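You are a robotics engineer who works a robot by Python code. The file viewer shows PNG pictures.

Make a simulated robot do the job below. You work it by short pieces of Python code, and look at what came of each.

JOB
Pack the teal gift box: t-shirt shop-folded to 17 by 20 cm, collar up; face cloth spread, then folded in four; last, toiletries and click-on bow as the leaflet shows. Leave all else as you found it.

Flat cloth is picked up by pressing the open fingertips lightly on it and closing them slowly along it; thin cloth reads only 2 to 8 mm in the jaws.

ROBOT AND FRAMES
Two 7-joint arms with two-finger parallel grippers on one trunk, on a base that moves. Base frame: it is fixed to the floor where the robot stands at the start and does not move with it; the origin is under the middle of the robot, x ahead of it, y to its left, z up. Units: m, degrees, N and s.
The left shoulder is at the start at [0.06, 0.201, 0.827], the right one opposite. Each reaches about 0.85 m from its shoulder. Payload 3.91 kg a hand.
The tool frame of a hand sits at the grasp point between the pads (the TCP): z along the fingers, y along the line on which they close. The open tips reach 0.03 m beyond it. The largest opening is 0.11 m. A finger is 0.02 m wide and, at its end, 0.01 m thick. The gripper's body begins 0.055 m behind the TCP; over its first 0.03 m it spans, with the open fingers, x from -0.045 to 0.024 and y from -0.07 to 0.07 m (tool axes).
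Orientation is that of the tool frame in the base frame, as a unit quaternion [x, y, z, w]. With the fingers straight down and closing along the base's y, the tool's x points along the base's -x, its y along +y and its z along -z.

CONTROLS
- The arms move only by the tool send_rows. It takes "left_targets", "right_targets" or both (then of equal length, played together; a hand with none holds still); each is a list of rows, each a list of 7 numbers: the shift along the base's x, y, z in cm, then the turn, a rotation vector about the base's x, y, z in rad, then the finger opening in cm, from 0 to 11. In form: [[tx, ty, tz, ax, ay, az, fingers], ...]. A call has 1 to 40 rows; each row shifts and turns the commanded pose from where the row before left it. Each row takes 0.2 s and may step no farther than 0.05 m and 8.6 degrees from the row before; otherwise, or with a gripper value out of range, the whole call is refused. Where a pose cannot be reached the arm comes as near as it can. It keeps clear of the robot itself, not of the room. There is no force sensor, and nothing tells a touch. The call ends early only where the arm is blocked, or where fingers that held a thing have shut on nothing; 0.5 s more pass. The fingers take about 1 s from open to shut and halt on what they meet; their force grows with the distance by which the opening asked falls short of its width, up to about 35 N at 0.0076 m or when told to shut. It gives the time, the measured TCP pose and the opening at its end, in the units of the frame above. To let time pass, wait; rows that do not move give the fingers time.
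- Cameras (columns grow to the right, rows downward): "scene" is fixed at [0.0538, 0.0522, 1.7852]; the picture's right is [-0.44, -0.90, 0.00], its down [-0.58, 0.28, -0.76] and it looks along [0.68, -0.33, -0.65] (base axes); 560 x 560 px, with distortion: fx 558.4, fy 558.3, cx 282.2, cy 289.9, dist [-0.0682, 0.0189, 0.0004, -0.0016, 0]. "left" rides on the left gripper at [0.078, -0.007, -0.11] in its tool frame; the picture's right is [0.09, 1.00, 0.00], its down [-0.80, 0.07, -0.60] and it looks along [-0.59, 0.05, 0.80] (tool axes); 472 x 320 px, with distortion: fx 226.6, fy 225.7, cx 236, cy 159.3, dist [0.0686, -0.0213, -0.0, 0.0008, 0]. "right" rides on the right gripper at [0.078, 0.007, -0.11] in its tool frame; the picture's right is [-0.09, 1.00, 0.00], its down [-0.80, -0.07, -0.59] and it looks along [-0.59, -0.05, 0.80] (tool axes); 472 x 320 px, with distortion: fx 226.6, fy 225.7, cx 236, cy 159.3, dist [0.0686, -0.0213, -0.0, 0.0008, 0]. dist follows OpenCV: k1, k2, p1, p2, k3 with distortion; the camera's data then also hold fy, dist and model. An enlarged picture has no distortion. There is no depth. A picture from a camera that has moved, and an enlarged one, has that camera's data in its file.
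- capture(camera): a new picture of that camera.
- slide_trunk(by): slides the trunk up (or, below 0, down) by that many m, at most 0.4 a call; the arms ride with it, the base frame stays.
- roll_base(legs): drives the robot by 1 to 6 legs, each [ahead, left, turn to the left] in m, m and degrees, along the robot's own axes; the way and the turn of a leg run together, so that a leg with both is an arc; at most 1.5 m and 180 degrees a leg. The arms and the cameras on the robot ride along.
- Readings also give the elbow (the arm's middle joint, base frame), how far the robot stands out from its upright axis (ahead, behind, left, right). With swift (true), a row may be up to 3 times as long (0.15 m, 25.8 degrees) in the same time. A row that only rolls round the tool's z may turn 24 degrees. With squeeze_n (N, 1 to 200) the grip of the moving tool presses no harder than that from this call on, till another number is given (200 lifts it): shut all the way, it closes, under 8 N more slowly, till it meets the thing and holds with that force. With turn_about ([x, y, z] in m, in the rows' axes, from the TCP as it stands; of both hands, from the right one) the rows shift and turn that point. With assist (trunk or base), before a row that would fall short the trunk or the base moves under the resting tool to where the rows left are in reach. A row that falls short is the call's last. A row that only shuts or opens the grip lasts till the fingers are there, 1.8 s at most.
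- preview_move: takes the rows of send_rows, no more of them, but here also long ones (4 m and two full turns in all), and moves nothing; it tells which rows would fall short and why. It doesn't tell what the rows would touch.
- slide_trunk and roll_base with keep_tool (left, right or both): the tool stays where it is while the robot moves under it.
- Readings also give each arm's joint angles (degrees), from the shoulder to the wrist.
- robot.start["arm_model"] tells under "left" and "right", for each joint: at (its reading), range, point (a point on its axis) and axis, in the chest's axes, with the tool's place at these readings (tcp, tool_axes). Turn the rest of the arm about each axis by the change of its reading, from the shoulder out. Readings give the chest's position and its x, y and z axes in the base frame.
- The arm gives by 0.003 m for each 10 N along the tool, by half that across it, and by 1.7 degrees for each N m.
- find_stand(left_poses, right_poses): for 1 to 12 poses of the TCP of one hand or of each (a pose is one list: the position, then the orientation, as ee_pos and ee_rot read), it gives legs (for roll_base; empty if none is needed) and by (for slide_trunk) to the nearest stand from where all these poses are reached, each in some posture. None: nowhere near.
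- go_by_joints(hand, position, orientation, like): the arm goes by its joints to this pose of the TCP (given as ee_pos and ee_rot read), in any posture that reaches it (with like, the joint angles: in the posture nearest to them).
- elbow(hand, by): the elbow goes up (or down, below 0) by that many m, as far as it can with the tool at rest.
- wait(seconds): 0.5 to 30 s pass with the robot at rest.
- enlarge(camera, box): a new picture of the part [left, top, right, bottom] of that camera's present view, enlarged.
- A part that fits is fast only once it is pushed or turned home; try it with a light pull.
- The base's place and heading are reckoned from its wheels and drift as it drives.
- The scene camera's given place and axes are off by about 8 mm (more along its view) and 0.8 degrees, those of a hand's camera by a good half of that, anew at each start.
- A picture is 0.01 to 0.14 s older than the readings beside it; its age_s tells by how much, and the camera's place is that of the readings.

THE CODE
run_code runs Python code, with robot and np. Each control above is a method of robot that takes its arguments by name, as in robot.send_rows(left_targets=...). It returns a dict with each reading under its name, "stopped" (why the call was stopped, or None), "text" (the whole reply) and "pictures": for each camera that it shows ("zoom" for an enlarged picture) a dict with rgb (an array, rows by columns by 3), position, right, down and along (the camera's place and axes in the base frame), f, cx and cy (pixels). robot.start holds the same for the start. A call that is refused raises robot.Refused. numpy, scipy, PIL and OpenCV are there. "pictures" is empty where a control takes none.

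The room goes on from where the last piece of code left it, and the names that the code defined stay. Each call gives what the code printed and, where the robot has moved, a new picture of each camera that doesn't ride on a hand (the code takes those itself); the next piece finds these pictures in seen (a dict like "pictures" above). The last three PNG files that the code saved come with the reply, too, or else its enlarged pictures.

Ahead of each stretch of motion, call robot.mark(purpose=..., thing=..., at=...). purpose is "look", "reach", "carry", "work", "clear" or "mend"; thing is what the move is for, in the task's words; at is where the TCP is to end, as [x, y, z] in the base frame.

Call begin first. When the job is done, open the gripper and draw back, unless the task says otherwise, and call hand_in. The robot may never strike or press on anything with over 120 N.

Request:
begin()

```text
The code runs in /workdir/runs/start0.
time_s: 0.0
left_ee_pos: [0.514, 0.0033, 0.9927]
left_ee_rot: [0.0, 1.0, 0.001, -0.001]
left_width: 0.11
left_joint angles: [-36.1, 45.6, -4.2, 36.2, -14.6, 108.8, 29.4]
left_elbow: [0.255, 0.149, 1.098]
right_ee_pos: [0.3216, -0.309, 1.0069]
right_ee_rot: [0.0, 1.0, 0.0, -0.001]
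right_width: 0.11
right_joint angles: [0.8, -7.4, 6.6, 85.6, -19.7, 103.1, 1.5]
right_elbow: [0.016, -0.316, 1.142]
trunk travel left (down, up): [-0.271, 0.319]
robot x, y, heading: [0.0013, 0.0003, 0.1]
stands out: [0.56, 0.29, 0.3, 0.38]
chest position: [0.0013, -0.0007, 0.8268]
chest axes: [[1.0, 0.0, -0.0015], [0.0, 1.0, 0.0008], [0.0015, -0.0008, 1.0]]
at 0 s; pictures: scene
```

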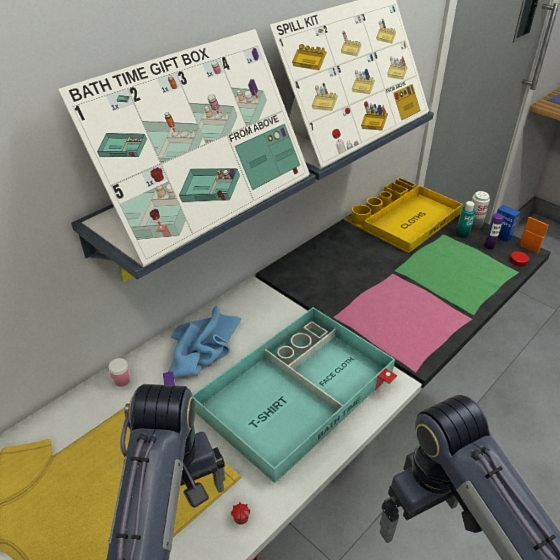

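```python
from PIL import Image
import cv2, json
print(robot.start.keys())
for k,v in robot.start.items():
    if k not in('pictures','text'): print(k, v)
def save(p,name):
    Image.fromarray(np.asarray(p['rgb']).astype(np.uint8)).save(name)
r=robot.enlarge(camera='scene',box=[50,20,320,290]); print(r['text']); save(r['pictures']['zoom'],'a.png')
r=robot.enlarge(camera='scene',box=[150,270,420,540]);  save(r['pictures']['zoom'],'b.png')
r=robot.enlarge(camera='scene',box=[0,300,260,560]);  save(r['pictures']['zoom'],'c.png')
print({k:v for k,v in r['pictures']['zoom'].items() if k!='rgb'}, r['pictures']['zoom']['rgb'].shape)
```

```text
dict_keys(['stopped', 'text', 'time_s', 'left_ee_pos', 'left_ee_rot', 'left_width', 'left_joint angles', 'left_elbow', 'right_ee_pos', 'right_ee_rot', 'right_width', 'right_joint angles', 'right_elbow', 'trunk travel left (down, up)', 'robot x, y, heading', 'stands out', 'chest position', 'chest axes', 'pictures', 'arm_model'])
stopped None
time_s 0.0
left_ee_pos [0.514, 0.0033, 0.9927]
left_ee_rot [0.0, 1.0, 0.001, -0.001]
left_width 0.11
left_joint angles [-36.1, 45.6, -4.2, 36.2, -14.6, 108.8, 29.4]
left_elbow [0.255, 0.149, 1.098]
right_ee_pos [0.3216, -0.309, 1.0069]
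right_ee_rot [0.0, 1.0, 0.0, -0.001]
right_width 0.11
right_joint angles [0.8, -7.4, 6.6, 85.6, -19.7, 103.1, 1.5]
right_elbow [0.016, -0.316, 1.142]
trunk travel left (down, up) [-0.271, 0.319]
robot x, y, heading [0.0013, 0.0003, 0.1]
stands out [0.56, 0.29, 0.3, 0.38]
chest position [0.0013, -0.0007, 0.8268]
chest axes [[1.0, 0.0, -0.0015], [0.0, 1.0, 0.0008], [0.0015, -0.0008, 1.0]]
arm_model {'left': {'at': [-36.09, 45.59, -4.2, 36.21, -14.64, 108.85, 29.4], 'range': [[-129.0, 129.0], [-84.0, 118.0], [-147.0, 147.0], [2.0, 152.0], [-164.0, 164.0], [-115.0, 115.0], [-172.0, 172.0]], 'point': [[0.059, 0.1468, -0.151], [0.0587, 0.2021, 0.0001], [0.1172, 0.1864, 0.0815], [0.2535, 0.1498, 0.2714], [0.3357, 0.1034, 0.3038], [0.5105, 0.0048, 0.3726], [0.5107, 0.0048, 0.3026]], 'axis': [[-0.0014, 0.3437, 0.9391], [0.5895, 0.7588, -0.2768], [-0.5761, 0.1548, -0.8026], [0.5465, 0.8032, -0.2374], [-0.8239, 0.4647, -0.3244], [0.4908, 0.8713, 0.0018], [-0.0021, -0.0008, 1.0]], 'slides': [False, False, False, False, False, False, False], 'tcp': [0.511, 0.005, 0.1676], 'tool_axes': [[-1.0, -0.0002, -0.0021], [-0.0002, 1.0, 0.0008], [0.0021, 0.0008, -1.0]]}, 'right': {'at': [0.81, -7.43, 6.6, 85.56, -19.65, 103.11, 1.47], 'range': [[-129.0, 129.0], [-84.0, 118.0], [-147.0, 147.0], [2.0, 152.0], [-164.0, 164.0], [-115.0, 115.0], [-172.0, 172.0]], 'point': [[0.059, -0.1457, -0.1508], [0.0587, -0.2007, 0.0005], [0.0455, -0.235, 0.095], [0.0146, -0.3148, 0.3156], [0.1117, -0.3124, 0.3384], [0.3182, -0.3071, 0.3868], [0.3183, -0.3072, 0.3168]], 'axis': [[0.0014, 0.3421, -0.9397], [0.0136, 0.9396, 0.3421], [-0.1307, -0.3375, 0.9322], [-0.1004, 0.9399, 0.3263], [0.9733, 0.0247, 0.2284], [-0.0251, 0.9997, -0.0012], [0.0017, -0.0012, -1.0]], 'slides': [False, False, False, False, False, False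, False], 'tcp': [0.3186, -0.3074, 0.1818], 'tool_axes': [[-1.0, 0.0006, -0.0017], [0.0006, 1.0, -0.0012], [0.0017, -0.0012, -1.0]]}}
2.02 times; it has an f, cx and cy of its own
{'position': array([0.0538, 0.0522, 1.7852]), 'right': array([-0.436, -0.9  ,  0.   ]), 'down': array([-0.584 ,  0.2829, -0.7609]), 'along': array([ 0.6848, -0.3317, -0.6489]), 'f': 1167.7, 'cx': 606.3, 'cy': -21.2, 'age_s': 0.091} (560, 560, 3)
at 0 s; pictures: a.png, b.png, c.png
```

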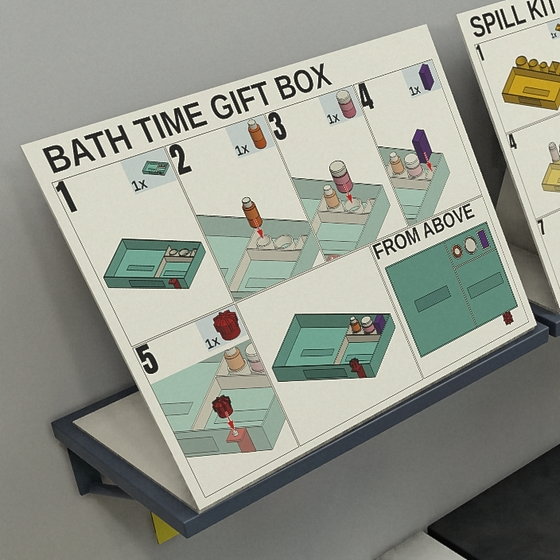

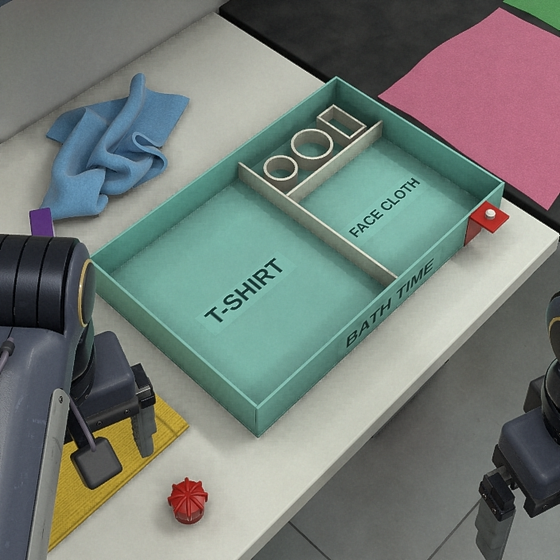

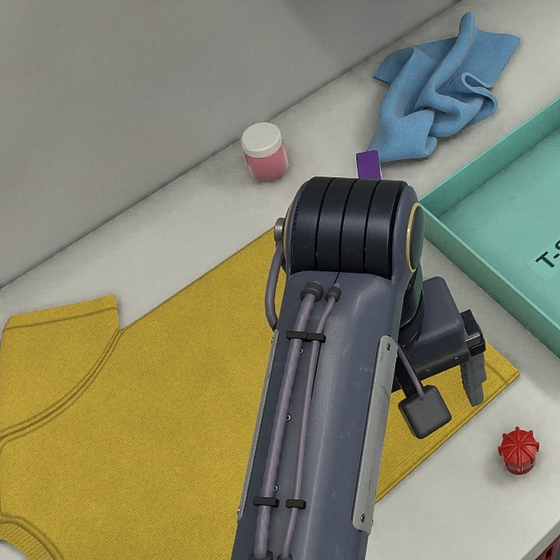

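```python
r=robot.enlarge(camera='scene',box=[120,50,220,150]); save(r['pictures']['zoom'],'a.png')
r=robot.enlarge(camera='scene',box=[205,40,305,140]); a=r['pictures']['zoom']['rgb']
r=robot.enlarge(camera='scene',box=[215,105,315,205]); b=r['pictures']['zoom']['rgb']
r=robot.enlarge(camera='scene',box=[100,160,200,260]); c=r['pictures']['zoom']['rgb']
r=robot.enlarge(camera='scene',box=[160,135,260,235]); d=r['pictures']['zoom']['rgb']
Image.fromarray(np.vstack([np.hstack([a,b]),np.hstack([c,d])])).save('b.png')
L=robot.capture(camera='left')['pictures']['left']; R=robot.capture(camera='right')['pictures']['right']
Image.fromarray(np.vstack([L['rgb'],R['rgb']])).resize((944,1280),Image.LANCZOS).save('c.png')
print({k:v for k,v in L.items() if k!='rgb'})
print({k:v for k,v in robot.start['pictures']['scene'].items() if k!='rgb'})
```

```text
{'position': array([ 0.4357, -0.0039,  1.1027]), 'right': array([-0.0886,  0.9961,  0.0016]), 'down': array([0.8012, 0.0704, 0.5941]), 'along': array([ 0.5918,  0.0539, -0.8043]), 'f': 226.6, 'cx': 236.0, 'cy': 159.3, 'fy': 225.7, 'dist': array([ 0.0686, -0.0213, -0.    ,  0.0008,  0.    ]), 'model': 'radial', 'age_s': 0.103}
{'position': array([0.0538, 0.0522, 1.7852]), 'right': array([-0.436, -0.9  ,  0.   ]), 'down': array([-0.584 ,  0.2829, -0.7609]), 'along': array([ 0.6848, -0.3317, -0.6489]), 'f': 558.4, 'cx': 282.2, 'cy': 289.9, 'fy': 558.3, 'dist': array([-0.0682,  0.0189,  0.0004, -0.0016,  0.    ]), 'model': 'radial', 'age_s': 0.091}
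at 0 s; pictures: a.png, b.png, c.png
```

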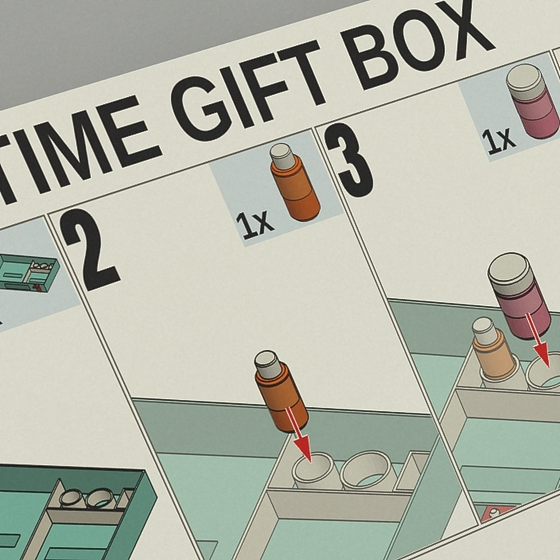

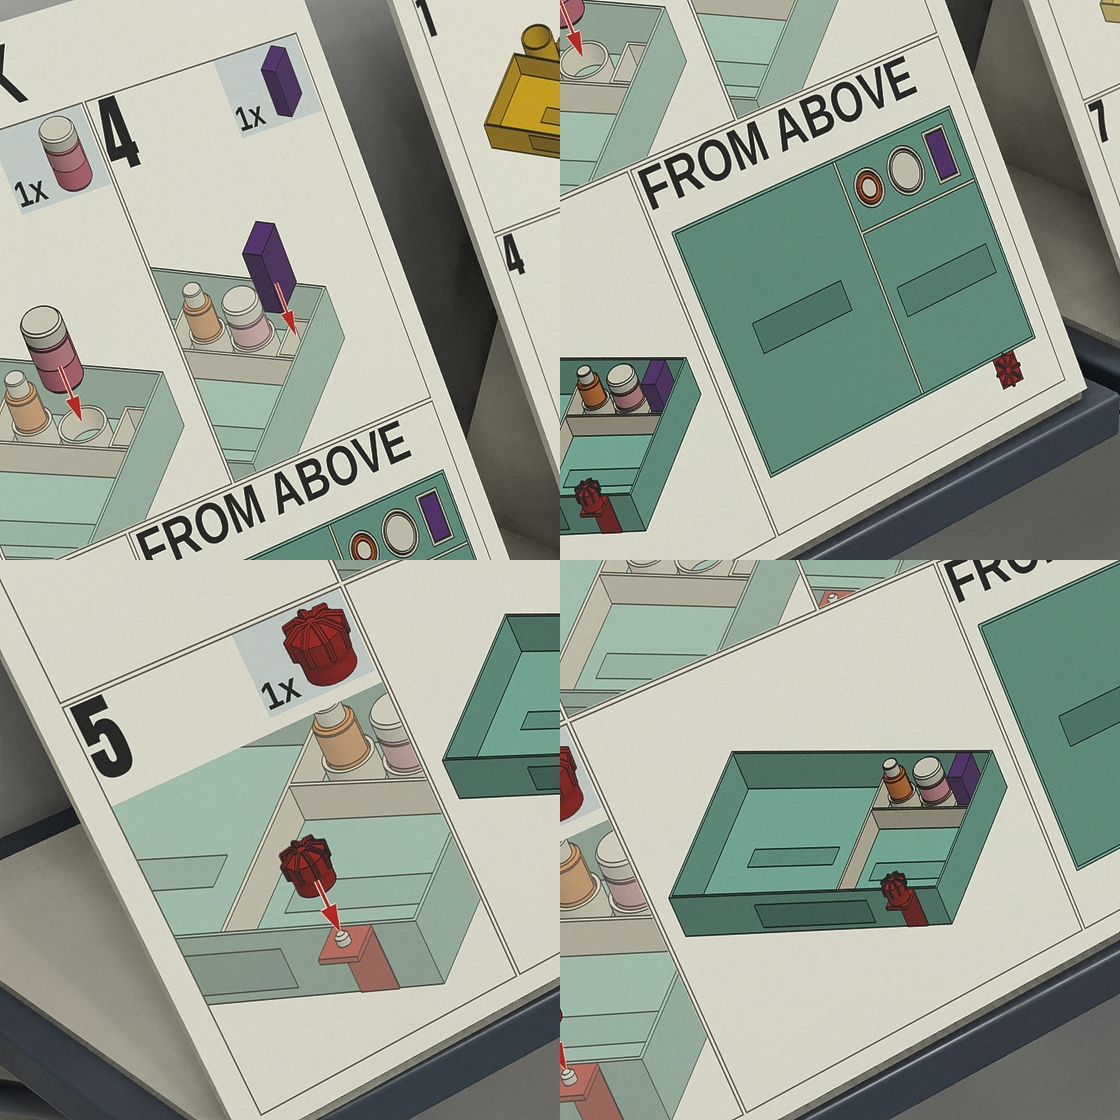

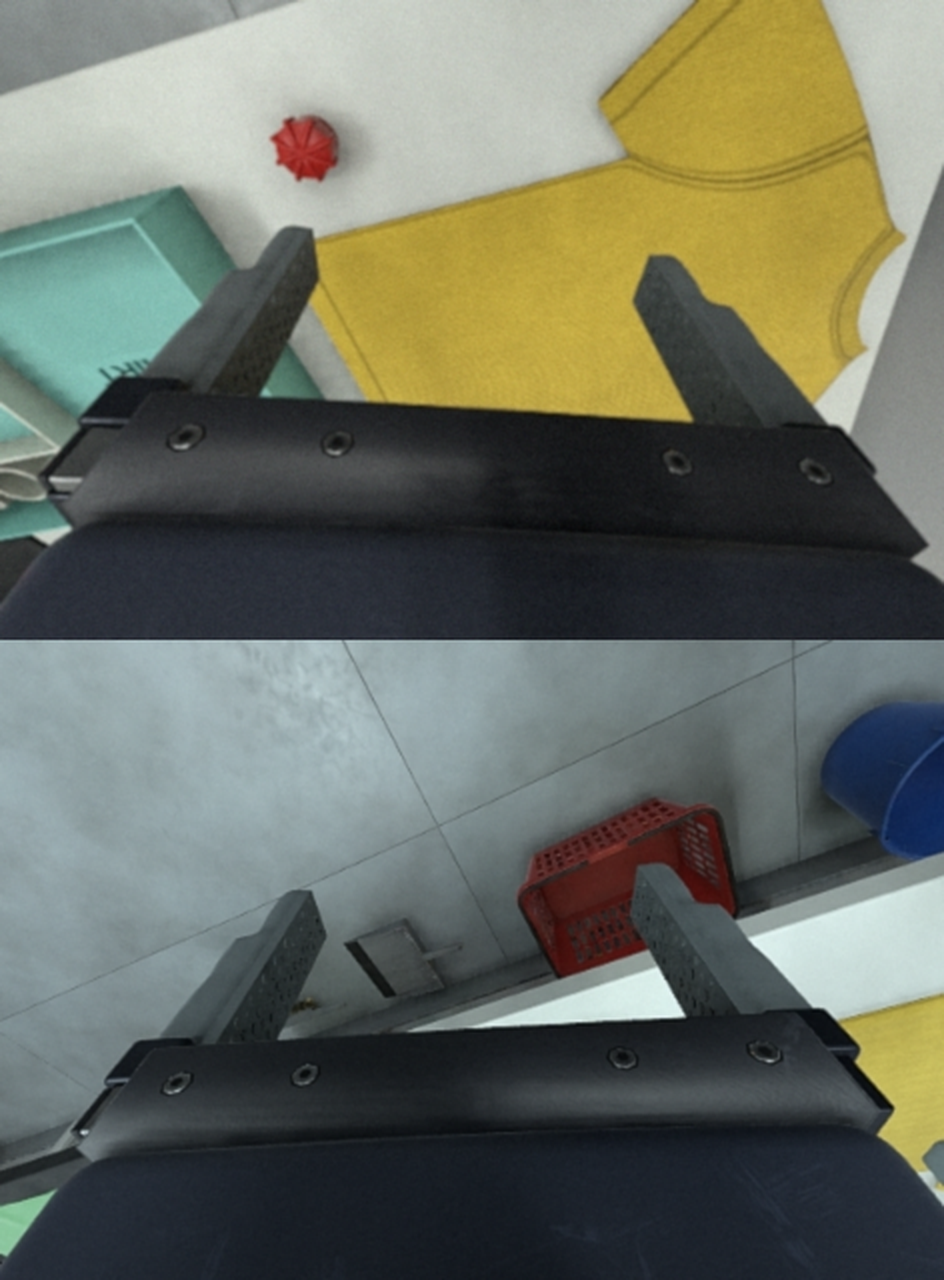

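```python
from scipy.spatial.transform import Rotation as Rot
def ray(p,u,v):
    f=p['f']; fy=p.get('fy',f)
    if 'dist' in p and p['dist'] is not None:
        K=np.array([[f,0,p['cx']],[0,fy,p['cy']],[0,0,1.]])
        x,y=cv2.undistortPoints(np.array([[[u,v]]],float),K,np.array(p['dist'],float))[0,0]
    else: x,y=(u-p['cx'])/f,(v-p['cy'])/fy
    d=x*np.array(p['right'])+y*np.array(p['down'])+np.array(p['along'])
    return np.array(p['position'],float),d/np.linalg.norm(d)
def onz(p,u,v,z):
    o,d=ray(p,u,v); return o+d*(z-o[2])/d[2]
def tri(*obs):
    A=np.zeros((3,3));b=np.zeros(3);rs=[ray(*o) for o in obs]
    for o,d in rs:
        M=np.eye(3)-np.outer(d,d);A+=M;b+=M@o
    X=np.linalg.solve(A,b)
    return X,[round(float(np.linalg.norm(np.cross(X-o,d))),4) for o,d in rs]
def proj(p,X):
    X=np.atleast_2d(np.array(X,float))-np.array(p['position'])
    c=np.stack([X@np.array(p['right']),X@np.array(p['down']),X@np.array(p['along'])],1)
    x=c[:,0]/c[:,2];y=c[:,1]/c[:,2]
    if 'dist' in p and p['dist'] is not None:
        k1,k2,p1,p2,k3=p['dist'];r2=x*x+y*y;s=1+k1*r2+k2*r2**2+k3*r2**3
        x,y=x*s+2*p1*x*y+p2*(r2+2*x*x),y*s+p1*(r2+2*y*y)+2*p2*x*y
    uv=np.stack([p['f']*x+p['cx'],p.get('fy',p['f'])*y+p['cy']],1)
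    uv[c[:,2]<=0.01]=-1e4
    return uv
def ortho(p,z,x0,x1,y0,y1,res=0.001,grid=0.05):
    # picture top = +x, left=+y
    xs=np.arange(x1,x0,-res);ys=np.arange(y1,y0,-res)
    X,Y=np.meshgrid(xs,ys,indexing='ij')
    uv=proj(p,np.stack([X.ravel(),Y.ravel(),np.full(X.size,z)],1)).astype(np.float32)
    im=cv2.remap(np.ascontiguousarray(p['rgb']).astype(np.uint8),uv[:,0].reshape(X.shape),uv[:,1].reshape(X.shape),cv2.INTER_CUBIC)
    if grid:
        ov=im.copy()
        for x in np.arange(np.ceil(x0/grid)*grid,x1,grid):
            r=int(round((x1-x)/res));cv2.line(ov,(0,r),(im.shape[1],r),(255,0,0),1);cv2.putText(im,'%.2f'%x,(2,r-2),0,0.4,(255,0,255),1);cv2.putText(ov,'%.2f'%x,(2,r-2),0,0.4,(255,0,255),1)
        for y in np.arange(np.ceil(y0/grid)*grid,y1,grid):
            c=int(round((y1-y)/res));cv2.line(ov,(c,0),(c,im.shape[0]),(255,0,0),1);cv2.putText(im,'%.2f'%y,(c+2,12),0,0.4,(255,0,255),1);cv2.putText(ov,'%.2f'%y,(c+2,12),0,0.4,(255,0,255),1)
        im=cv2.addWeighted(im,0.75,ov,0.25,0)
    return im
def sv(im,name): Image.fromarray(im).save(name)
S0=robot.capture(camera='scene')['pictures']['scene']; L0=L; R0=R
Zb=robot.enlarge(camera='scene',box=[150,270,420,540])['pictures']['zoom']
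print('shirt corner',tri((Zb,188,424),(L0,315/2,240/2)))
print('bow top',tri((Zb,187,492),(L0,302/2,149/2)))
print('box bottom corner',tri((Zb,258,436),(L0,180/2,186/2)))
print('box top corner',tri((Zb,258,405),(L0,134/2,219/2)))
Z=robot.enlarge(camera='left',box=[0,0,240,200])['pictures']['zoom']; save(Z,'a.png');print(Z['rgb'].shape)
```

```text
shirt corner (array([ 0.67809567, -0.15079132,  0.6751964 ]), [0.0131, 0.0131])
bow top (array([ 0.51668312, -0.08807643,  0.86822765]), [0.0078, 0.0078])
box bottom corner (array([ 0.56443263, -0.18033501,  0.81733076]), [0.0061, 0.0061])
box top corner (array([ 0.56863208, -0.18388252,  0.86058379]), [0.0064, 0.0064])
(319, 472, 3)
at 0 s; pictures: a.png
```

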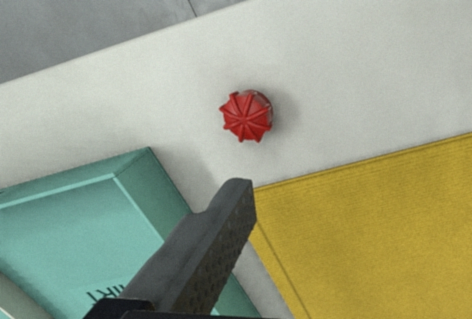

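```python
sv(ortho(S0,0.82,0.25,1.25,-0.8,0.6,res=0.00125,grid=0.1),'a.png')
sv(ortho(L0,0.82,0.25,1.0,-0.5,0.6,res=0.001,grid=0.1),'b.png')
sv(ortho(R0,0.82,0.2,1.0,-0.8,0.3,res=0.001,grid=0.1),'c.png')
```

```text
at 0 s; pictures: a.png, b.png, c.png
```

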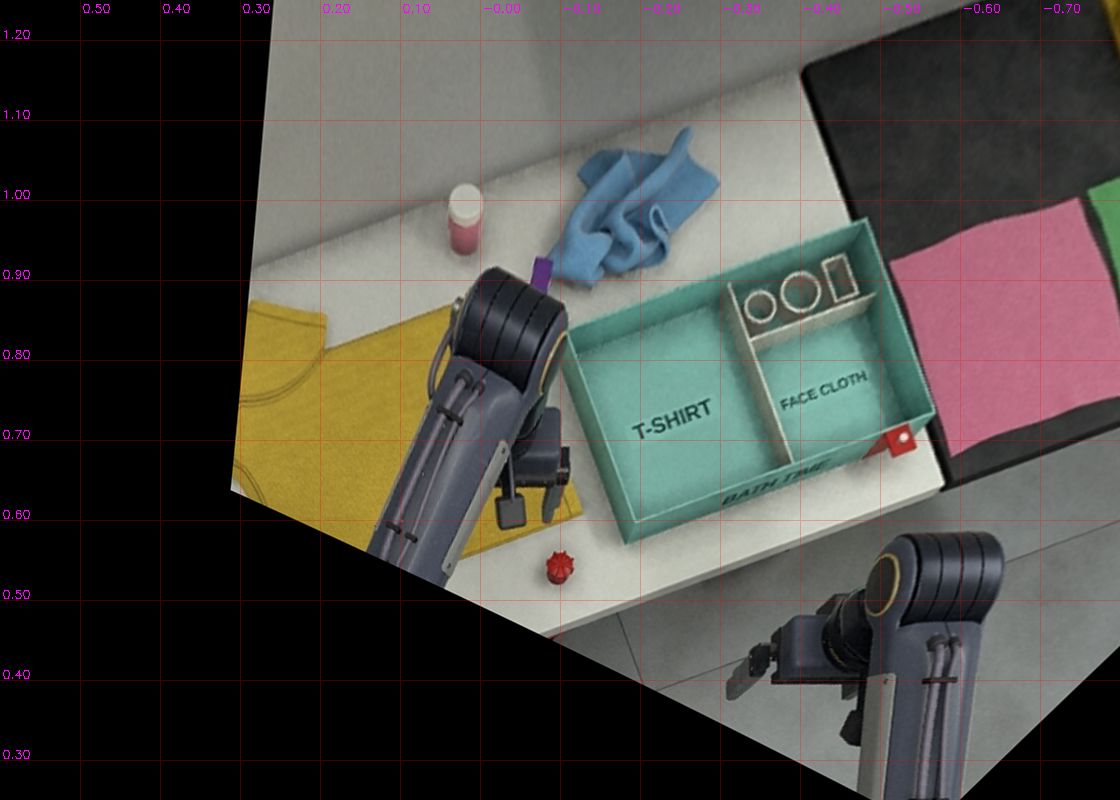

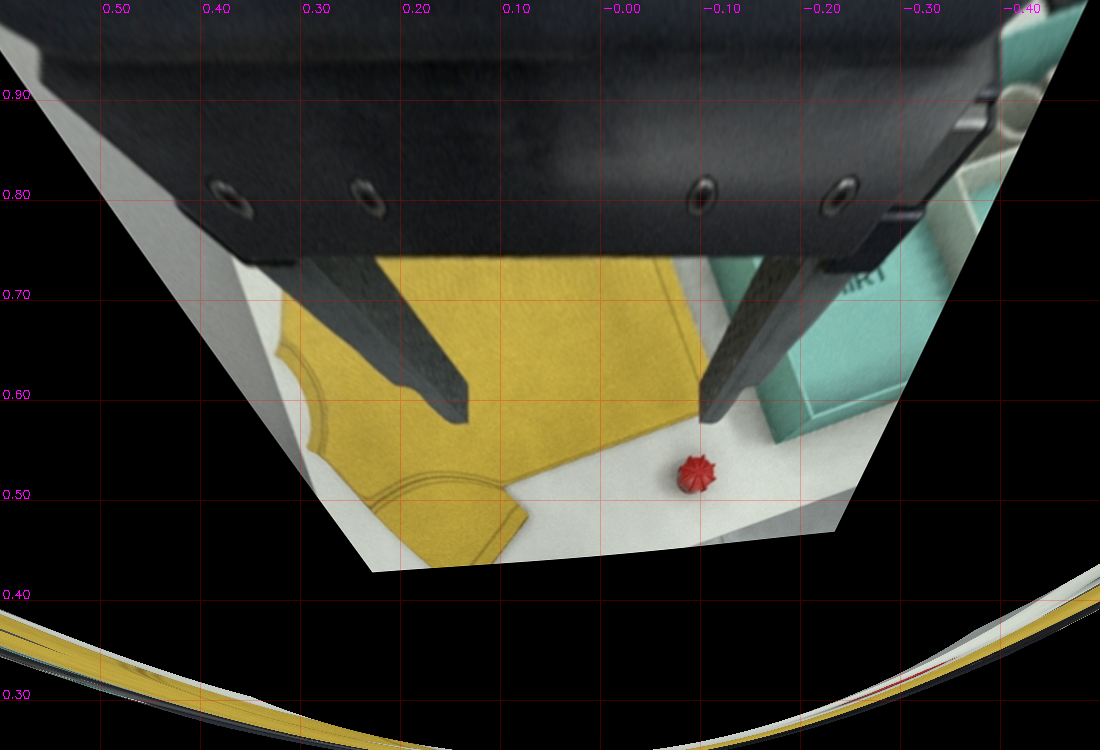

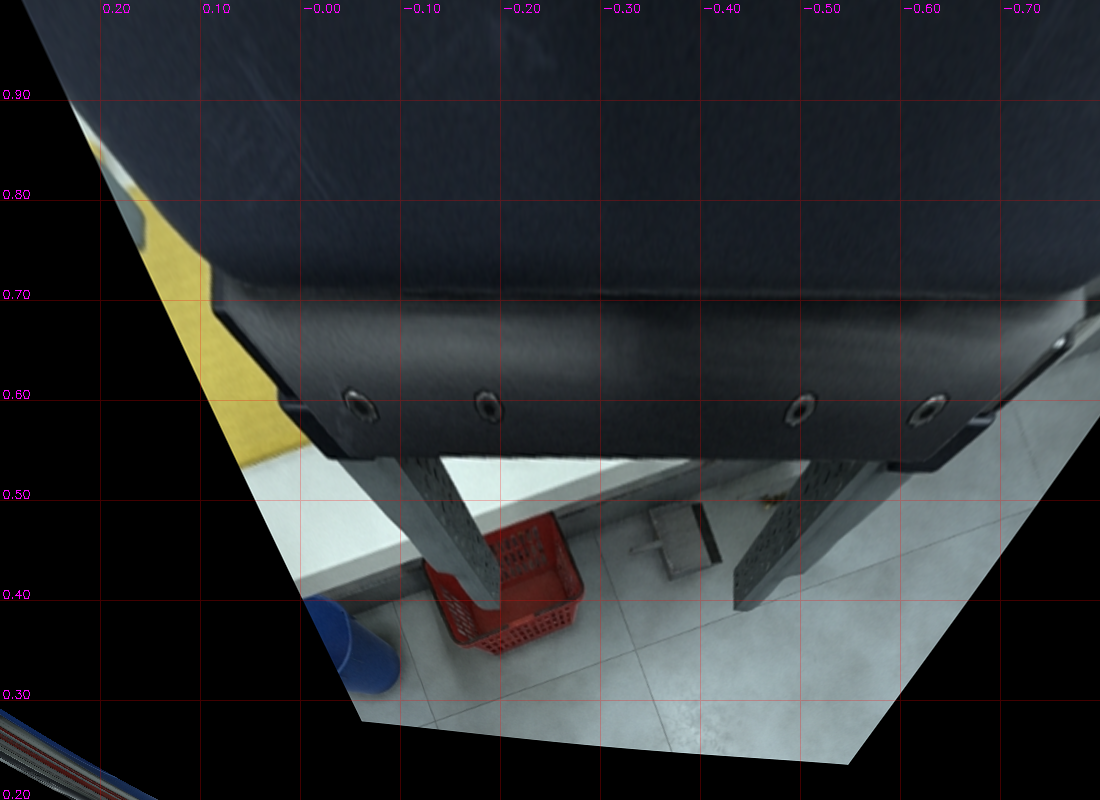

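```python
TH=np.radians(20.3)
def T(p):
    p=np.array(p,float); c,s=np.cos(TH),np.sin(TH)
    return np.round(np.array([c*p[0]+s*p[1],-s*p[0]+c*p[1],*p[2:]]),4)
def B(p):
    p=np.array(p,float); c,s=np.cos(TH),np.sin(TH)
    return np.array([c*p[0]-s*p[1],s*p[0]+c*p[1],*p[2:]])
for n,u,v,z in [('basket front floor',535,855,0),('basket front floor2',655,798,0),('basket rim',520,893,0.2),('basket rim2',712,806,0.2),('bin',822,775,0),('bin',900,703,0),('wall base',557,962,0),('wall base',870,838,0),('edge',412,1028,0.82),('edge',944,882,0.82),('edge low',944,858,0.79)]:
    print(n,T(onz(R0,u/2,(v-640)/2,z)))
for u,v in [(0,93),(290,0)]: print('edge L',T(onz(L0,u/2,v/2,0.82)))
for n,u,v in [('edge',245,557),('edge',421,388),('wall',0,430),('wall',257,274)]: print(n,T(onz(S0,u,v,0.82)))
def orthoT(p,z,u0,u1,v0,v1,res=0.001,grid=0.05):
    q=dict(p)
    for k in('position','right','down','along'): 
        a=np.array(p[k],float);c,s=np.cos(TH),np.sin(TH); q[k]=np.array([c*a[0]+s*a[1],-s*a[0]+c*a[1],a[2]])
    return ortho(q,z,u0,u1,v0,v1,res,grid)
sv(orthoT(S0,0.82,0.35,1.05,-0.9,0.25,res=0.001,grid=0.05),'a.png')
sv(orthoT(L0,0.82,0.35,1.05,-0.9,0.25,res=0.001,grid=0.05),'b.png')
Z=robot.enlarge(camera='left',box=[352,60,472,220])['pictures']['zoom']; save(Z,'c.png')
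```

```text
basket front floor [ 0.6348 -0.4289  0.    ]
basket front floor2 [ 0.6233 -0.1211  0.    ]
basket rim [ 0.6149 -0.4807  0.2   ]
basket rim2 [ 0.5988 -0.0691  0.2   ]
bin [0.7381 0.2257 0.    ]
bin [0.6499 0.3689 0.    ]
wall base [ 0.9929 -0.4915  0.    ]
wall base [0.9539 0.3262 0.    ]
edge [ 0.3709 -0.546   0.82  ]
edge [ 0.4028 -0.1379  0.82  ]
edge low [ 0.408  -0.1168  0.79  ]
edge L [ 0.3927 -0.4175  0.82  ]
edge L [ 0.3937 -0.2448  0.82  ]
edge [ 0.4074 -0.2303  0.82  ]
edge [ 0.3975 -0.7574  0.82  ]
wall [ 0.965  -0.0529  0.82  ]
wall [ 0.9496 -0.7864  0.82  ]
at 0 s; pictures: a.png, b.png, c.png
```

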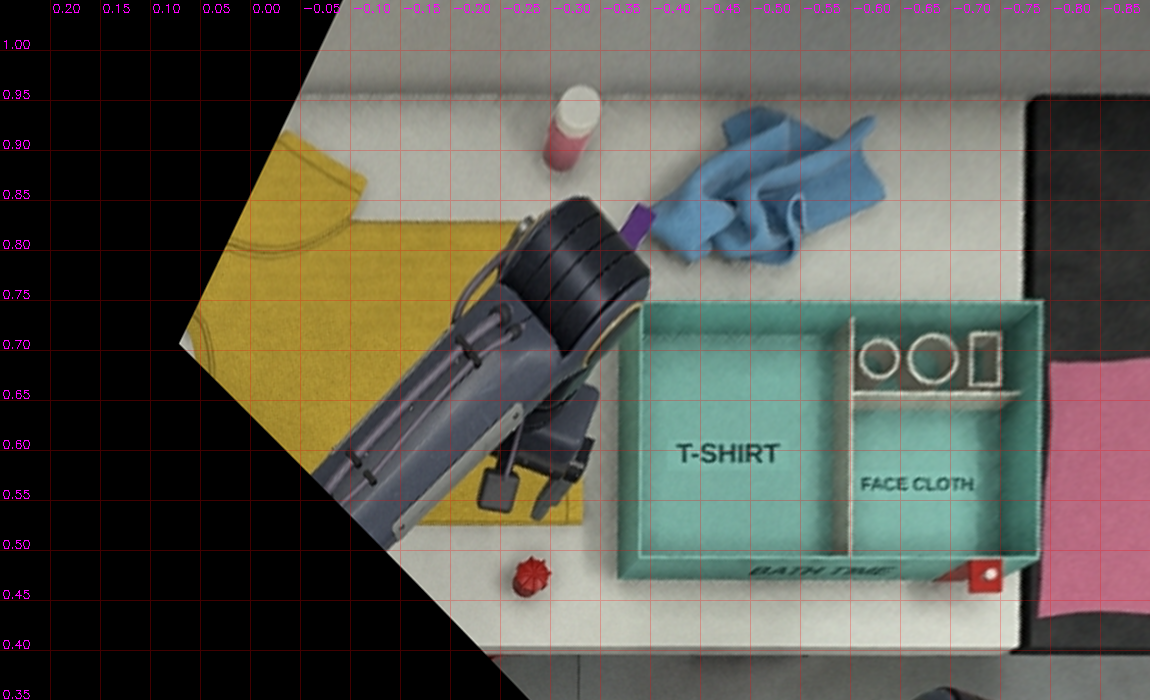

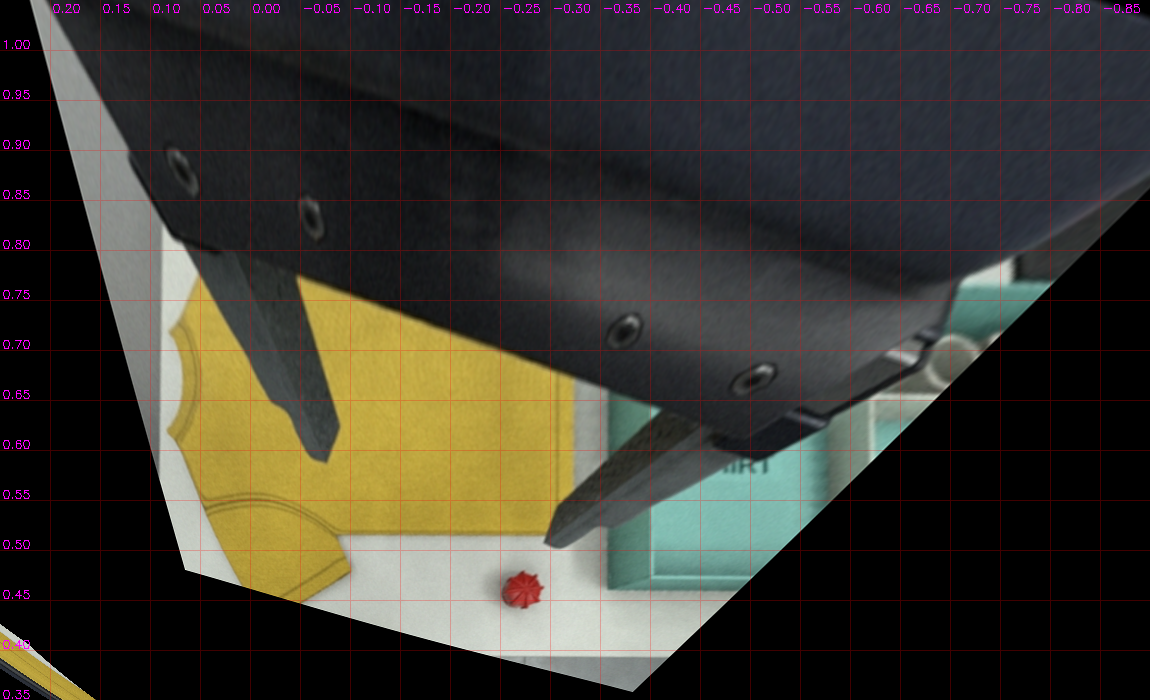

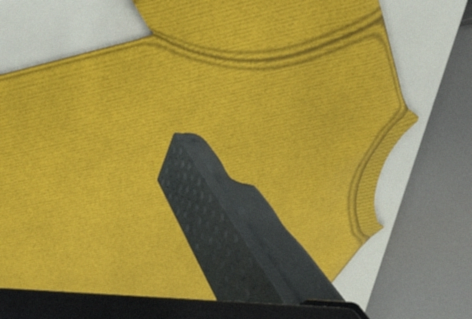

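```python
def onu(p,u,v,U):
    o,d=ray(p,u,v); n=np.array([np.cos(TH),np.sin(TH),0]); return o+d*(U-o@n)/(d@n)
a=onu(S0,72,221,0.96); print('shelf wall corner',T(a))
print('front corner',T(onz(S0,136,270,a[2])), T(onz(S0,315,174,a[2])))
print('bracket',T(onu(S0,85,257,0.96)),T(onu(S0,123,281,0.96)))
Z=robot.enlarge(camera='scene',box=[60,200,180,320])['pictures']['zoom']; save(Z,'a.png')
Z=robot.enlarge(camera='scene',box=[140,290,260,410])['pictures']['zoom']; save(Z,'b.png')
def ori(yaw=0,tilt=0,roll=0):
    # table frame: yaw about z (deg), tilt: fingers point forward(+u); roll: fingers point to +v
    R0_=Rot.from_quat([0,1,0,0])
    return Rot.from_euler('z',TH)*Rot.from_euler('x',roll,degrees=True)*Rot.from_euler('y',-tilt,degrees=True)*Rot.from_euler('z',yaw,degrees=True)*R0_
def P(u,v,z,**k): return list(B([u,v,z]))+list(ori(**k).as_quat())
for tl in (0,20,35):
    r=robot.find_stand(left_poses=[P(0.88,-0.03,0.85,tilt=tl),P(0.45,-0.03,0.85),P(0.6,0.0,0.95)],right_poses=[P(0.8,-0.30,0.85,tilt=tl),P(0.53,-0.3,0.85)])
    print(r['text'])
```

```text
shelf wall corner [ 0.96   -0.3274  1.2089]
front corner [ 0.7479 -0.3251  1.2089] [ 0.7482 -0.7772  1.2089]
bracket [ 0.96   -0.3329  1.1211] [ 0.96   -0.4003  1.0191]
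legs: [[0.3, -0.075, 0.0], [0.0, 0.0, 30.0]]
by: 0.1
legs: [[0.225, 0.15, 0.0]]
by: 0.1
legs: [[0.225, 0.075, 0.0]]
by: 0.0
at 0 s; pictures: scene, a.png, b.png
```

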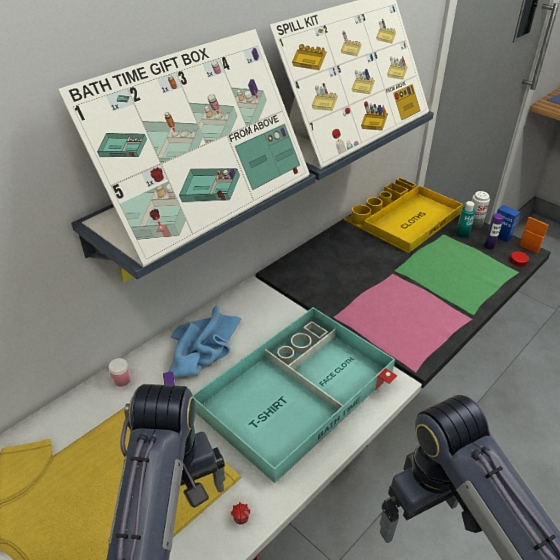

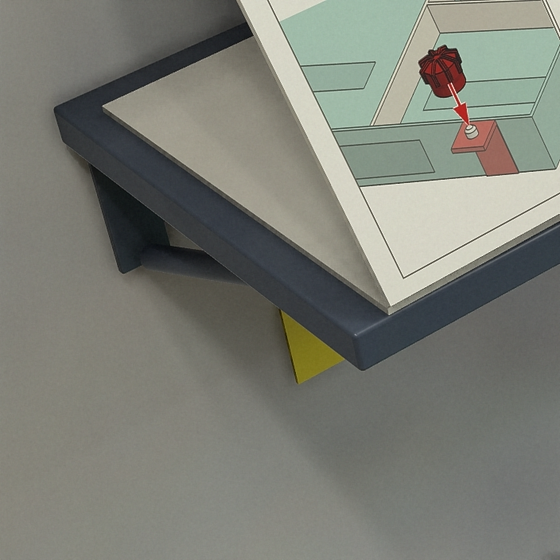

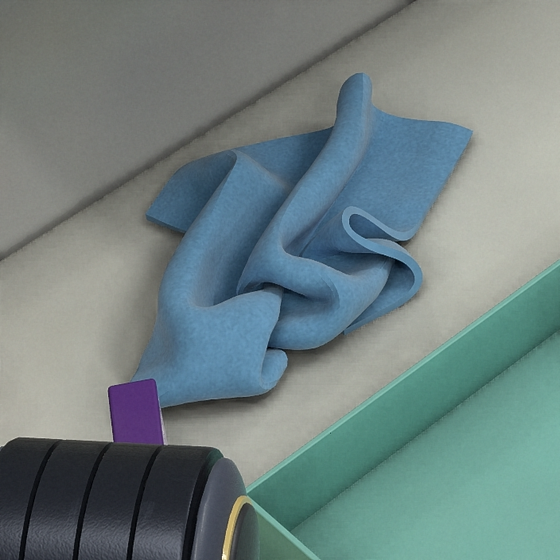

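```python
for z in (0.75,0.62,0.5,0.4):
    rows=[[0,31,0,0,0,0,11],[0,0,(z-1.0069)*100,0,0,0,11]]+[[-2,0,0,0,0,0,11]]*12
    rows=[[0,0,(z-1.0069)*100,0,0,0,11],[3,25,0,0,0,0,11]]+[[-2,0,0,0,0,0,11]]*12
    try:
        r=robot.preview_move(right_targets=rows); print(z,r['text'])
    except Exception as e: print(e)
print(r.keys())
```

```text
0.75 right hand would fall short: row 14 (row 14: the arm would meet the robot's body; short by 0.023 m and 0.0 degrees; the last pose is in reach with the trunk moved by -0.1 m; with assist the robot looks for a place from which the rows are in reach)
0.62 right hand would fall short: row 10, 11, 12, 13, 14 (row 10: the arm would meet the robot's body; short by 0.005 m and 0.0 degrees; the last pose is in reach with the trunk moved by -0.2 m; with assist the robot looks for a place from which the rows are in reach)
0.5 right hand would fall short: row 6, 7, 8, 9, 10, 11, 12, 13, 14 (row 6: the arm would meet the robot's body; short by 0.018 m and 0.0 degrees; no clear posture reaches the last pose from here; it does with the base -0.1 m ahead and 0.0 to the left and the trunk moved by -0.15; with assist the robot looks for a place from which the rows are in reach)
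0.4 right hand would fall short: row 9, 10, 11, 12, 13, 14 (row 9: the arm would meet the robot's body; short by 0.011 m and 0.0 degrees; no clear posture reaches the last pose from here; it does with the base 0.0 m ahead and 0.1 to the left and the trunk moved by 0.15; with assist the robot looks for a place from which the rows are in reach)
dict_keys(['stopped', 'text', 'right hand would fall short', 'pictures'])
at 0 s; pictures: scene
```

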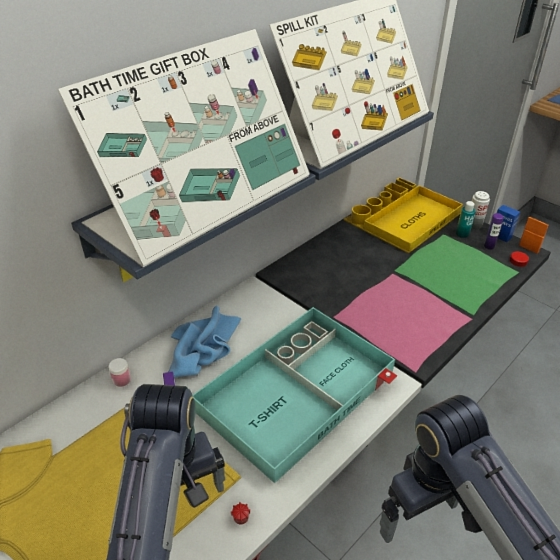

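```python
sv(orthoT(R0,0.0,0.0,1.1,-1.1,0.5,res=0.0016,grid=0.1),'a.png')
from scipy.optimize import least_squares
AM=robot.start['arm_model']
def fk(h,q):
    m=AM[h];R_=np.eye(3);t=np.zeros(3);pts=[]
    for i in range(7):
        p=np.array(m['point'][i]);a=np.array(m['axis'][i]);a=a/np.linalg.norm(a)
        pts.append(R_@p+t)
        Ri=Rot.from_rotvec(a*np.radians(q[i]-m['at'][i])).as_matrix()
        t=R_@(p-Ri@p)+t;R_=R_@Ri
    return R_@np.array(m['tcp'])+t,R_@np.array(m['tool_axes']).T,np.array(pts)
def ik(h,pos,R_,q0=None,w=0.002):
    m=AM[h];rg=np.array(m['range']);q0=np.array(m['at'] if q0 is None else q0,float)
    def f(q):
        p,Rr,_=fk(h,q)
        return np.r_[(p-pos)*100,Rot.from_matrix(Rr@R_.T).as_rotvec()*30,w*(q-q0)]
    s=least_squares(f,np.clip(q0,rg[:,0]+1.1,rg[:,1]-1.1),bounds=(rg[:,0]+1,rg[:,1]-1))
    return s.x,np.linalg.norm(s.fun[:3]),np.degrees(np.linalg.norm(s.fun[3:6])/30)
def chk(h,stand,u,v,z,q0=None,**k):
    # stand=(u,v,chest z,heading rel. table)
    Rh=Rot.from_euler('z',stand[3] if len(stand)>3 else 0,degrees=True).as_matrix()
    Rt=Rh.T@(Rot.from_euler('z',-TH)*ori(**k)).as_matrix()
    q,e,ea=ik(h,Rh.T@(np.array([u,v,z])-np.array(stand[:3])),Rt,q0)
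    pts=fk(h,q)[2]@Rh.T+np.array(stand[:3])
    print(h,(u,v,z),k,'err %.1fcm %.0fdeg'%(e,ea),np.round(q).astype(int),'elbow',np.round(pts[3],2),'wrist',np.round(pts[5],2))
    return q
for cz in (0.93,1.03):
  st=(0.18,-0.17,cz);print(st)
  for k in (dict(yaw=0),dict(yaw=90),dict(yaw=-90),dict(yaw=-90,tilt=15)):
    chk('left',st,0.885,-0.03,0.85,**k); chk('left',st,0.455,-0.03,0.85,**k)
  for k in (dict(yaw=0),dict(yaw=90),dict(yaw=-90)):
    chk('right',st,0.80,-0.3,0.85,**k); chk('right',st,0.53,-0.3,0.85,**k)
```

```text
(0.18, -0.17, 0.93)
left (0.885, -0.03, 0.85) {'yaw': 0} err 0.8cm 1deg [ -9  80  -5   3 -15  98   6] elbow [0.57 0.   1.  ] wrist [ 0.87 -0.03  1.05]
left (0.455, -0.03, 0.85) {'yaw': 0} err 0.0cm 0deg [-33   7  -8 134 -23  51  41] elbow [0.27 0.13 1.25] wrist [ 0.45 -0.03  1.06]
left (0.885, -0.03, 0.85) {'yaw': 90} err 0.8cm 1deg [ -9  80  -6   3 -14  98  96] elbow [0.57 0.   1.  ] wrist [ 0.87 -0.03  1.05]
left (0.455, -0.03, 0.85) {'yaw': 90} err 0.0cm 0deg [-40   7 -16 134 -21  50 129] elbow [0.27 0.12 1.25] wrist [ 0.46 -0.03  1.06]
left (0.885, -0.03, 0.85) {'yaw': -90} err 0.8cm 1deg [ -9  80  -4   3 -16  98 -84] elbow [0.57 0.   1.  ] wrist [ 0.87 -0.03  1.05]
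left (0.455, -0.03, 0.85) {'yaw': -90} err 0.0cm 0deg [-26   7  -1 134 -23  51 -48] elbow [0.27 0.13 1.25] wrist [ 0.45 -0.03  1.06]
left (0.885, -0.03, 0.85) {'yaw': -90, 'tilt': 15} err 0.0cm 0deg [ -7  62   8  42 -31  67 -73] elbow [0.53 0.05 1.09] wrist [ 0.83 -0.03  1.05]
left (0.455, -0.03, 0.85) {'yaw': -90, 'tilt': 15} err 0.0cm 0deg [-35   0  -4 142 -39  41 -30] elbow [0.24 0.15 1.25] wrist [ 0.4  -0.03  1.05]
right (0.8, -0.3, 0.85) {'yaw': 0} err 0.0cm 0deg [ -9  55   4  54 -24  77  18] elbow [ 0.51 -0.4   1.13] wrist [ 0.8  -0.3   1.06]
right (0.53, -0.3, 0.85) {'yaw': 0} err 0.0cm 0deg [-13  18   9 120 -27  53  40] elbow [ 0.34 -0.46  1.24] wrist [ 0.53 -0.3   1.06]
right (0.8, -0.3, 0.85) {'yaw': 90} err 0.0cm 0deg [ -3  56  18  54 -35  79 -67] elbow [ 0.52 -0.42  1.11] wrist [ 0.8  -0.3   1.06]
right (0.53, -0.3, 0.85) {'yaw': 90} err 0.0cm 0deg [  0  19  24 120 -32  56 -46] elbow [ 0.35 -0.48  1.23] wrist [ 0.53 -0.3   1.06]
right (0.8, -0.3, 0.85) {'yaw': -90} err 0.0cm 0deg [-16  55 -12  54 -10  75 102] elbow [ 0.51 -0.36  1.14] wrist [ 0.8  -0.3   1.06]
right (0.53, -0.3, 0.85) {'yaw': -90} err 0.0cm 0deg [-26  17  -6 120 -22  52 125] elbow [ 0.33 -0.44  1.25] wrist [ 0.53 -0.3   1.06]
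(0.18, -0.17, 1.03)
left (0.885, -0.03, 0.85) {'yaw': 0} err 0.0cm 0deg [ -6  88  -5   4 -15  90   6] elbow [0.57 0.   1.06] wrist [ 0.88 -0.03  1.05]
left (0.455, -0.03, 0.85) {'yaw': 0} err 0.0cm 0deg [-34  27 -19 139 -28  23  43] elbow [0.37 0.05 1.34] wrist [ 0.45 -0.03  1.06]
left (0.885, -0.03, 0.85) {'yaw': 90} err 0.0cm 0deg [ -6  88  -6   4 -14  90  96] elbow [0.57 0.   1.05] wrist [ 0.88 -0.03  1.06]
left (0.455, -0.03, 0.85) {'yaw': 90} err 0.0cm 0deg [-60  37 -50 139  22  22  84] elbow [ 0.34 -0.04  1.34] wrist [ 0.46 -0.03  1.06]
left (0.885, -0.03, 0.85) {'yaw': -90} err 0.0cm 0deg [ -6  88  -3   5 -17  90 -84] elbow [0.57 0.   1.06] wrist [ 0.88 -0.03  1.05]
left (0.455, -0.03, 0.85) {'yaw': -90} err 0.0cm 0deg [ -9  26   9 140 -50  31 -26] elbow [0.39 0.11 1.32] wrist [ 0.45 -0.03  1.06]
left (0.885, -0.03, 0.85) {'yaw': -90, 'tilt': 15} err 0.0cm 0deg [ -3  68   9  47 -36  56 -70] elbow [0.55 0.06 1.15] wrist [ 0.83 -0.03  1.05]
left (0.455, -0.03, 0.85) {'yaw': -90, 'tilt': 15} err 0.0cm 0deg [-12  26  10 149 -94  28  21] elbow [0.38 0.11 1.33] wrist [ 0.4  -0.03  1.05]
right (0.8, -0.3, 0.85) {'yaw': 0} err 0.0cm 0deg [ -6  62   3  59 -25  64  20] elbow [ 0.54 -0.39  1.19] wrist [ 0.8  -0.3   1.06]
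right (0.53, -0.3, 0.85) {'yaw': 0} err 0.0cm 0deg [-17  32  -3 125 -34  33  45] elbow [ 0.41 -0.42  1.32] wrist [ 0.53 -0.3   1.06]
right (0.8, -0.3, 0.85) {'yaw': 90} err 0.0cm 0deg [  0  63  17  59 -38  68 -64] elbow [ 0.54 -0.42  1.17] wrist [ 0.8  -0.3   1.06]
right (0.53, -0.3, 0.85) {'yaw': 90} err 0.0cm 0deg [  3  34  21 125 -51  41 -30] elbow [ 0.43 -0.48  1.29] wrist [ 0.53 -0.3   1.06]
right (0.8, -0.3, 0.85) {'yaw': -90} err 0.0cm 0deg [-15  63 -15  59  -7  62 101] elbow [ 0.53 -0.35  1.2 ] wrist [ 0.8  -0.3   1.06]
right (0.53, -0.3, 0.85) {'yaw': -90} err 0.0cm 0deg [-46  39 -39 125   8  28  96] elbow [ 0.38 -0.32  1.33] wrist [ 0.53 -0.3   1.06]
at 0 s; pictures: a.png
```

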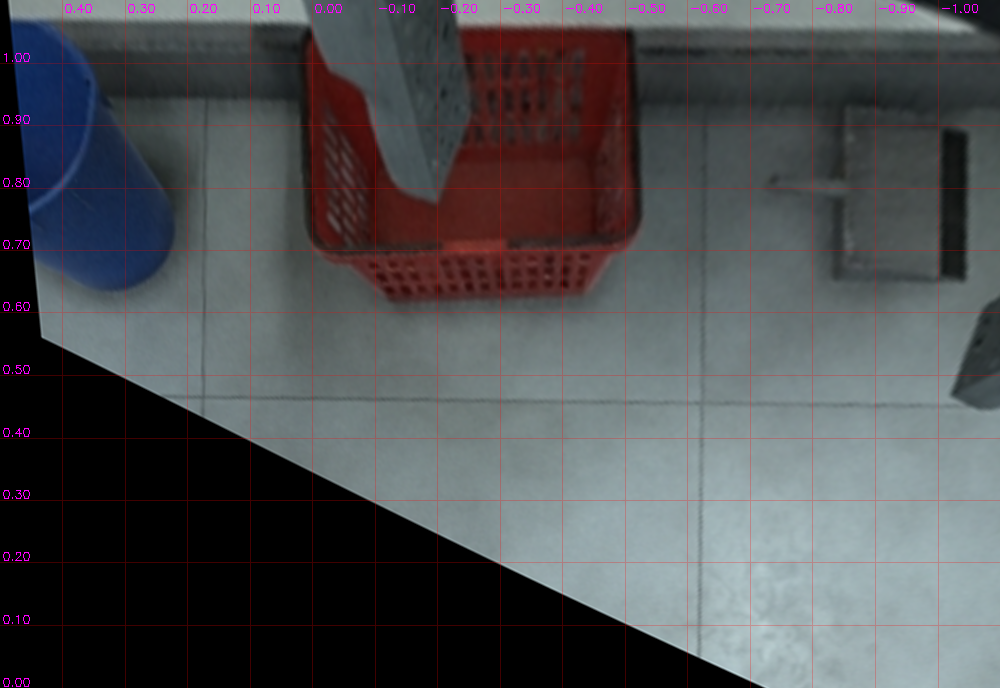

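```python
PICS={'S0':S0,'L0':L0,'R0':R0}
def cap(c,name=None):
    p=robot.capture(camera=c)['pictures'][c]
    if name: PICS[name]=p
    return p
robot.mark(purpose='reach',thing='t-shirt',at=list(B([0.69,-0.17,1.12])))
r=robot.slide_trunk(by=0.13); print(r['text'])
cap('left','L1');cap('right','R1');cap('scene','S1')
r=robot.roll_base(legs=[[0.207,-0.136,20.2]]); print(r['text']); ST=r
cap('left','L2');cap('right','R2');cap('scene','S2')
print(PICS['S2']['position'],PICS['S2']['along'])
Image.fromarray(np.vstack([np.hstack([PICS['L1']['rgb'],PICS['R1']['rgb']]),np.hstack([PICS['L2']['rgb'],PICS['R2']['rgb']])])).resize((1416,960),Image.LANCZOS).save('a.png')
```

```text
time_s: 2.1
left_ee_pos: [0.5145, 0.0036, 1.1219]
left_ee_rot: [0.0, 1.0, 0.002, -0.001]
left_width: 0.11
left_joint angles: [-36.1, 45.6, -4.5, 36.3, -14.4, 108.8, 29.3]
left_elbow: [0.255, 0.149, 1.228]
right_ee_pos: [0.3214, -0.3093, 1.1366]
right_ee_rot: [0.0, 1.0, 0.001, -0.002]
right_width: 0.11
right_joint angles: [0.9, -7.5, 6.6, 85.6, -19.6, 103.2, 1.4]
right_elbow: [0.016, -0.316, 1.272]
trunk travel left (down, up): [-0.401, 0.189]
robot x, y, heading: [0.0013, 0.0003, 0.1]
stands out: [0.57, 0.29, 0.3, 0.38]
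chest position: [0.0015, -0.0008, 0.9568]
chest axes: [[1.0, 0.0, -0.0016], [0.0, 1.0, 0.0008], [0.0016, -0.0008, 1.0]]
time_s: 4.0
left_ee_pos: [0.706, 0.0874, 1.1244]
left_ee_rot: [-0.179, 0.984, 0.001, 0.0]
left_width: 0.11
left_joint angles: [-36.3, 45.3, -4.5, 36.6, -14.4, 108.8, 29.4]
left_elbow: [0.413, 0.133, 1.229]
right_ee_pos: [0.6353, -0.2728, 1.1384]
right_ee_rot: [-0.179, 0.984, 0.0, 0.0]
right_width: 0.11
right_joint angles: [0.8, -7.7, 6.7, 85.7, -19.6, 103.3, 1.5]
right_elbow: [0.353, -0.387, 1.272]
trunk travel left (down, up): [-0.401, 0.189]
robot x, y, heading: [0.2285, -0.0969, 20.5]
stands out: [0.56, 0.29, 0.3, 0.38]
chest position: [0.2292, -0.0966, 0.9569]
chest axes: [[0.9361, 0.3519, -0.0004], [-0.3519, 0.9361, 0.0003], [0.0005, -0.0002, 1.0]]
[0.0538 0.0522 1.7852] [ 0.6848 -0.3317 -0.6489]
at 4 s; pictures: scene, a.png
```

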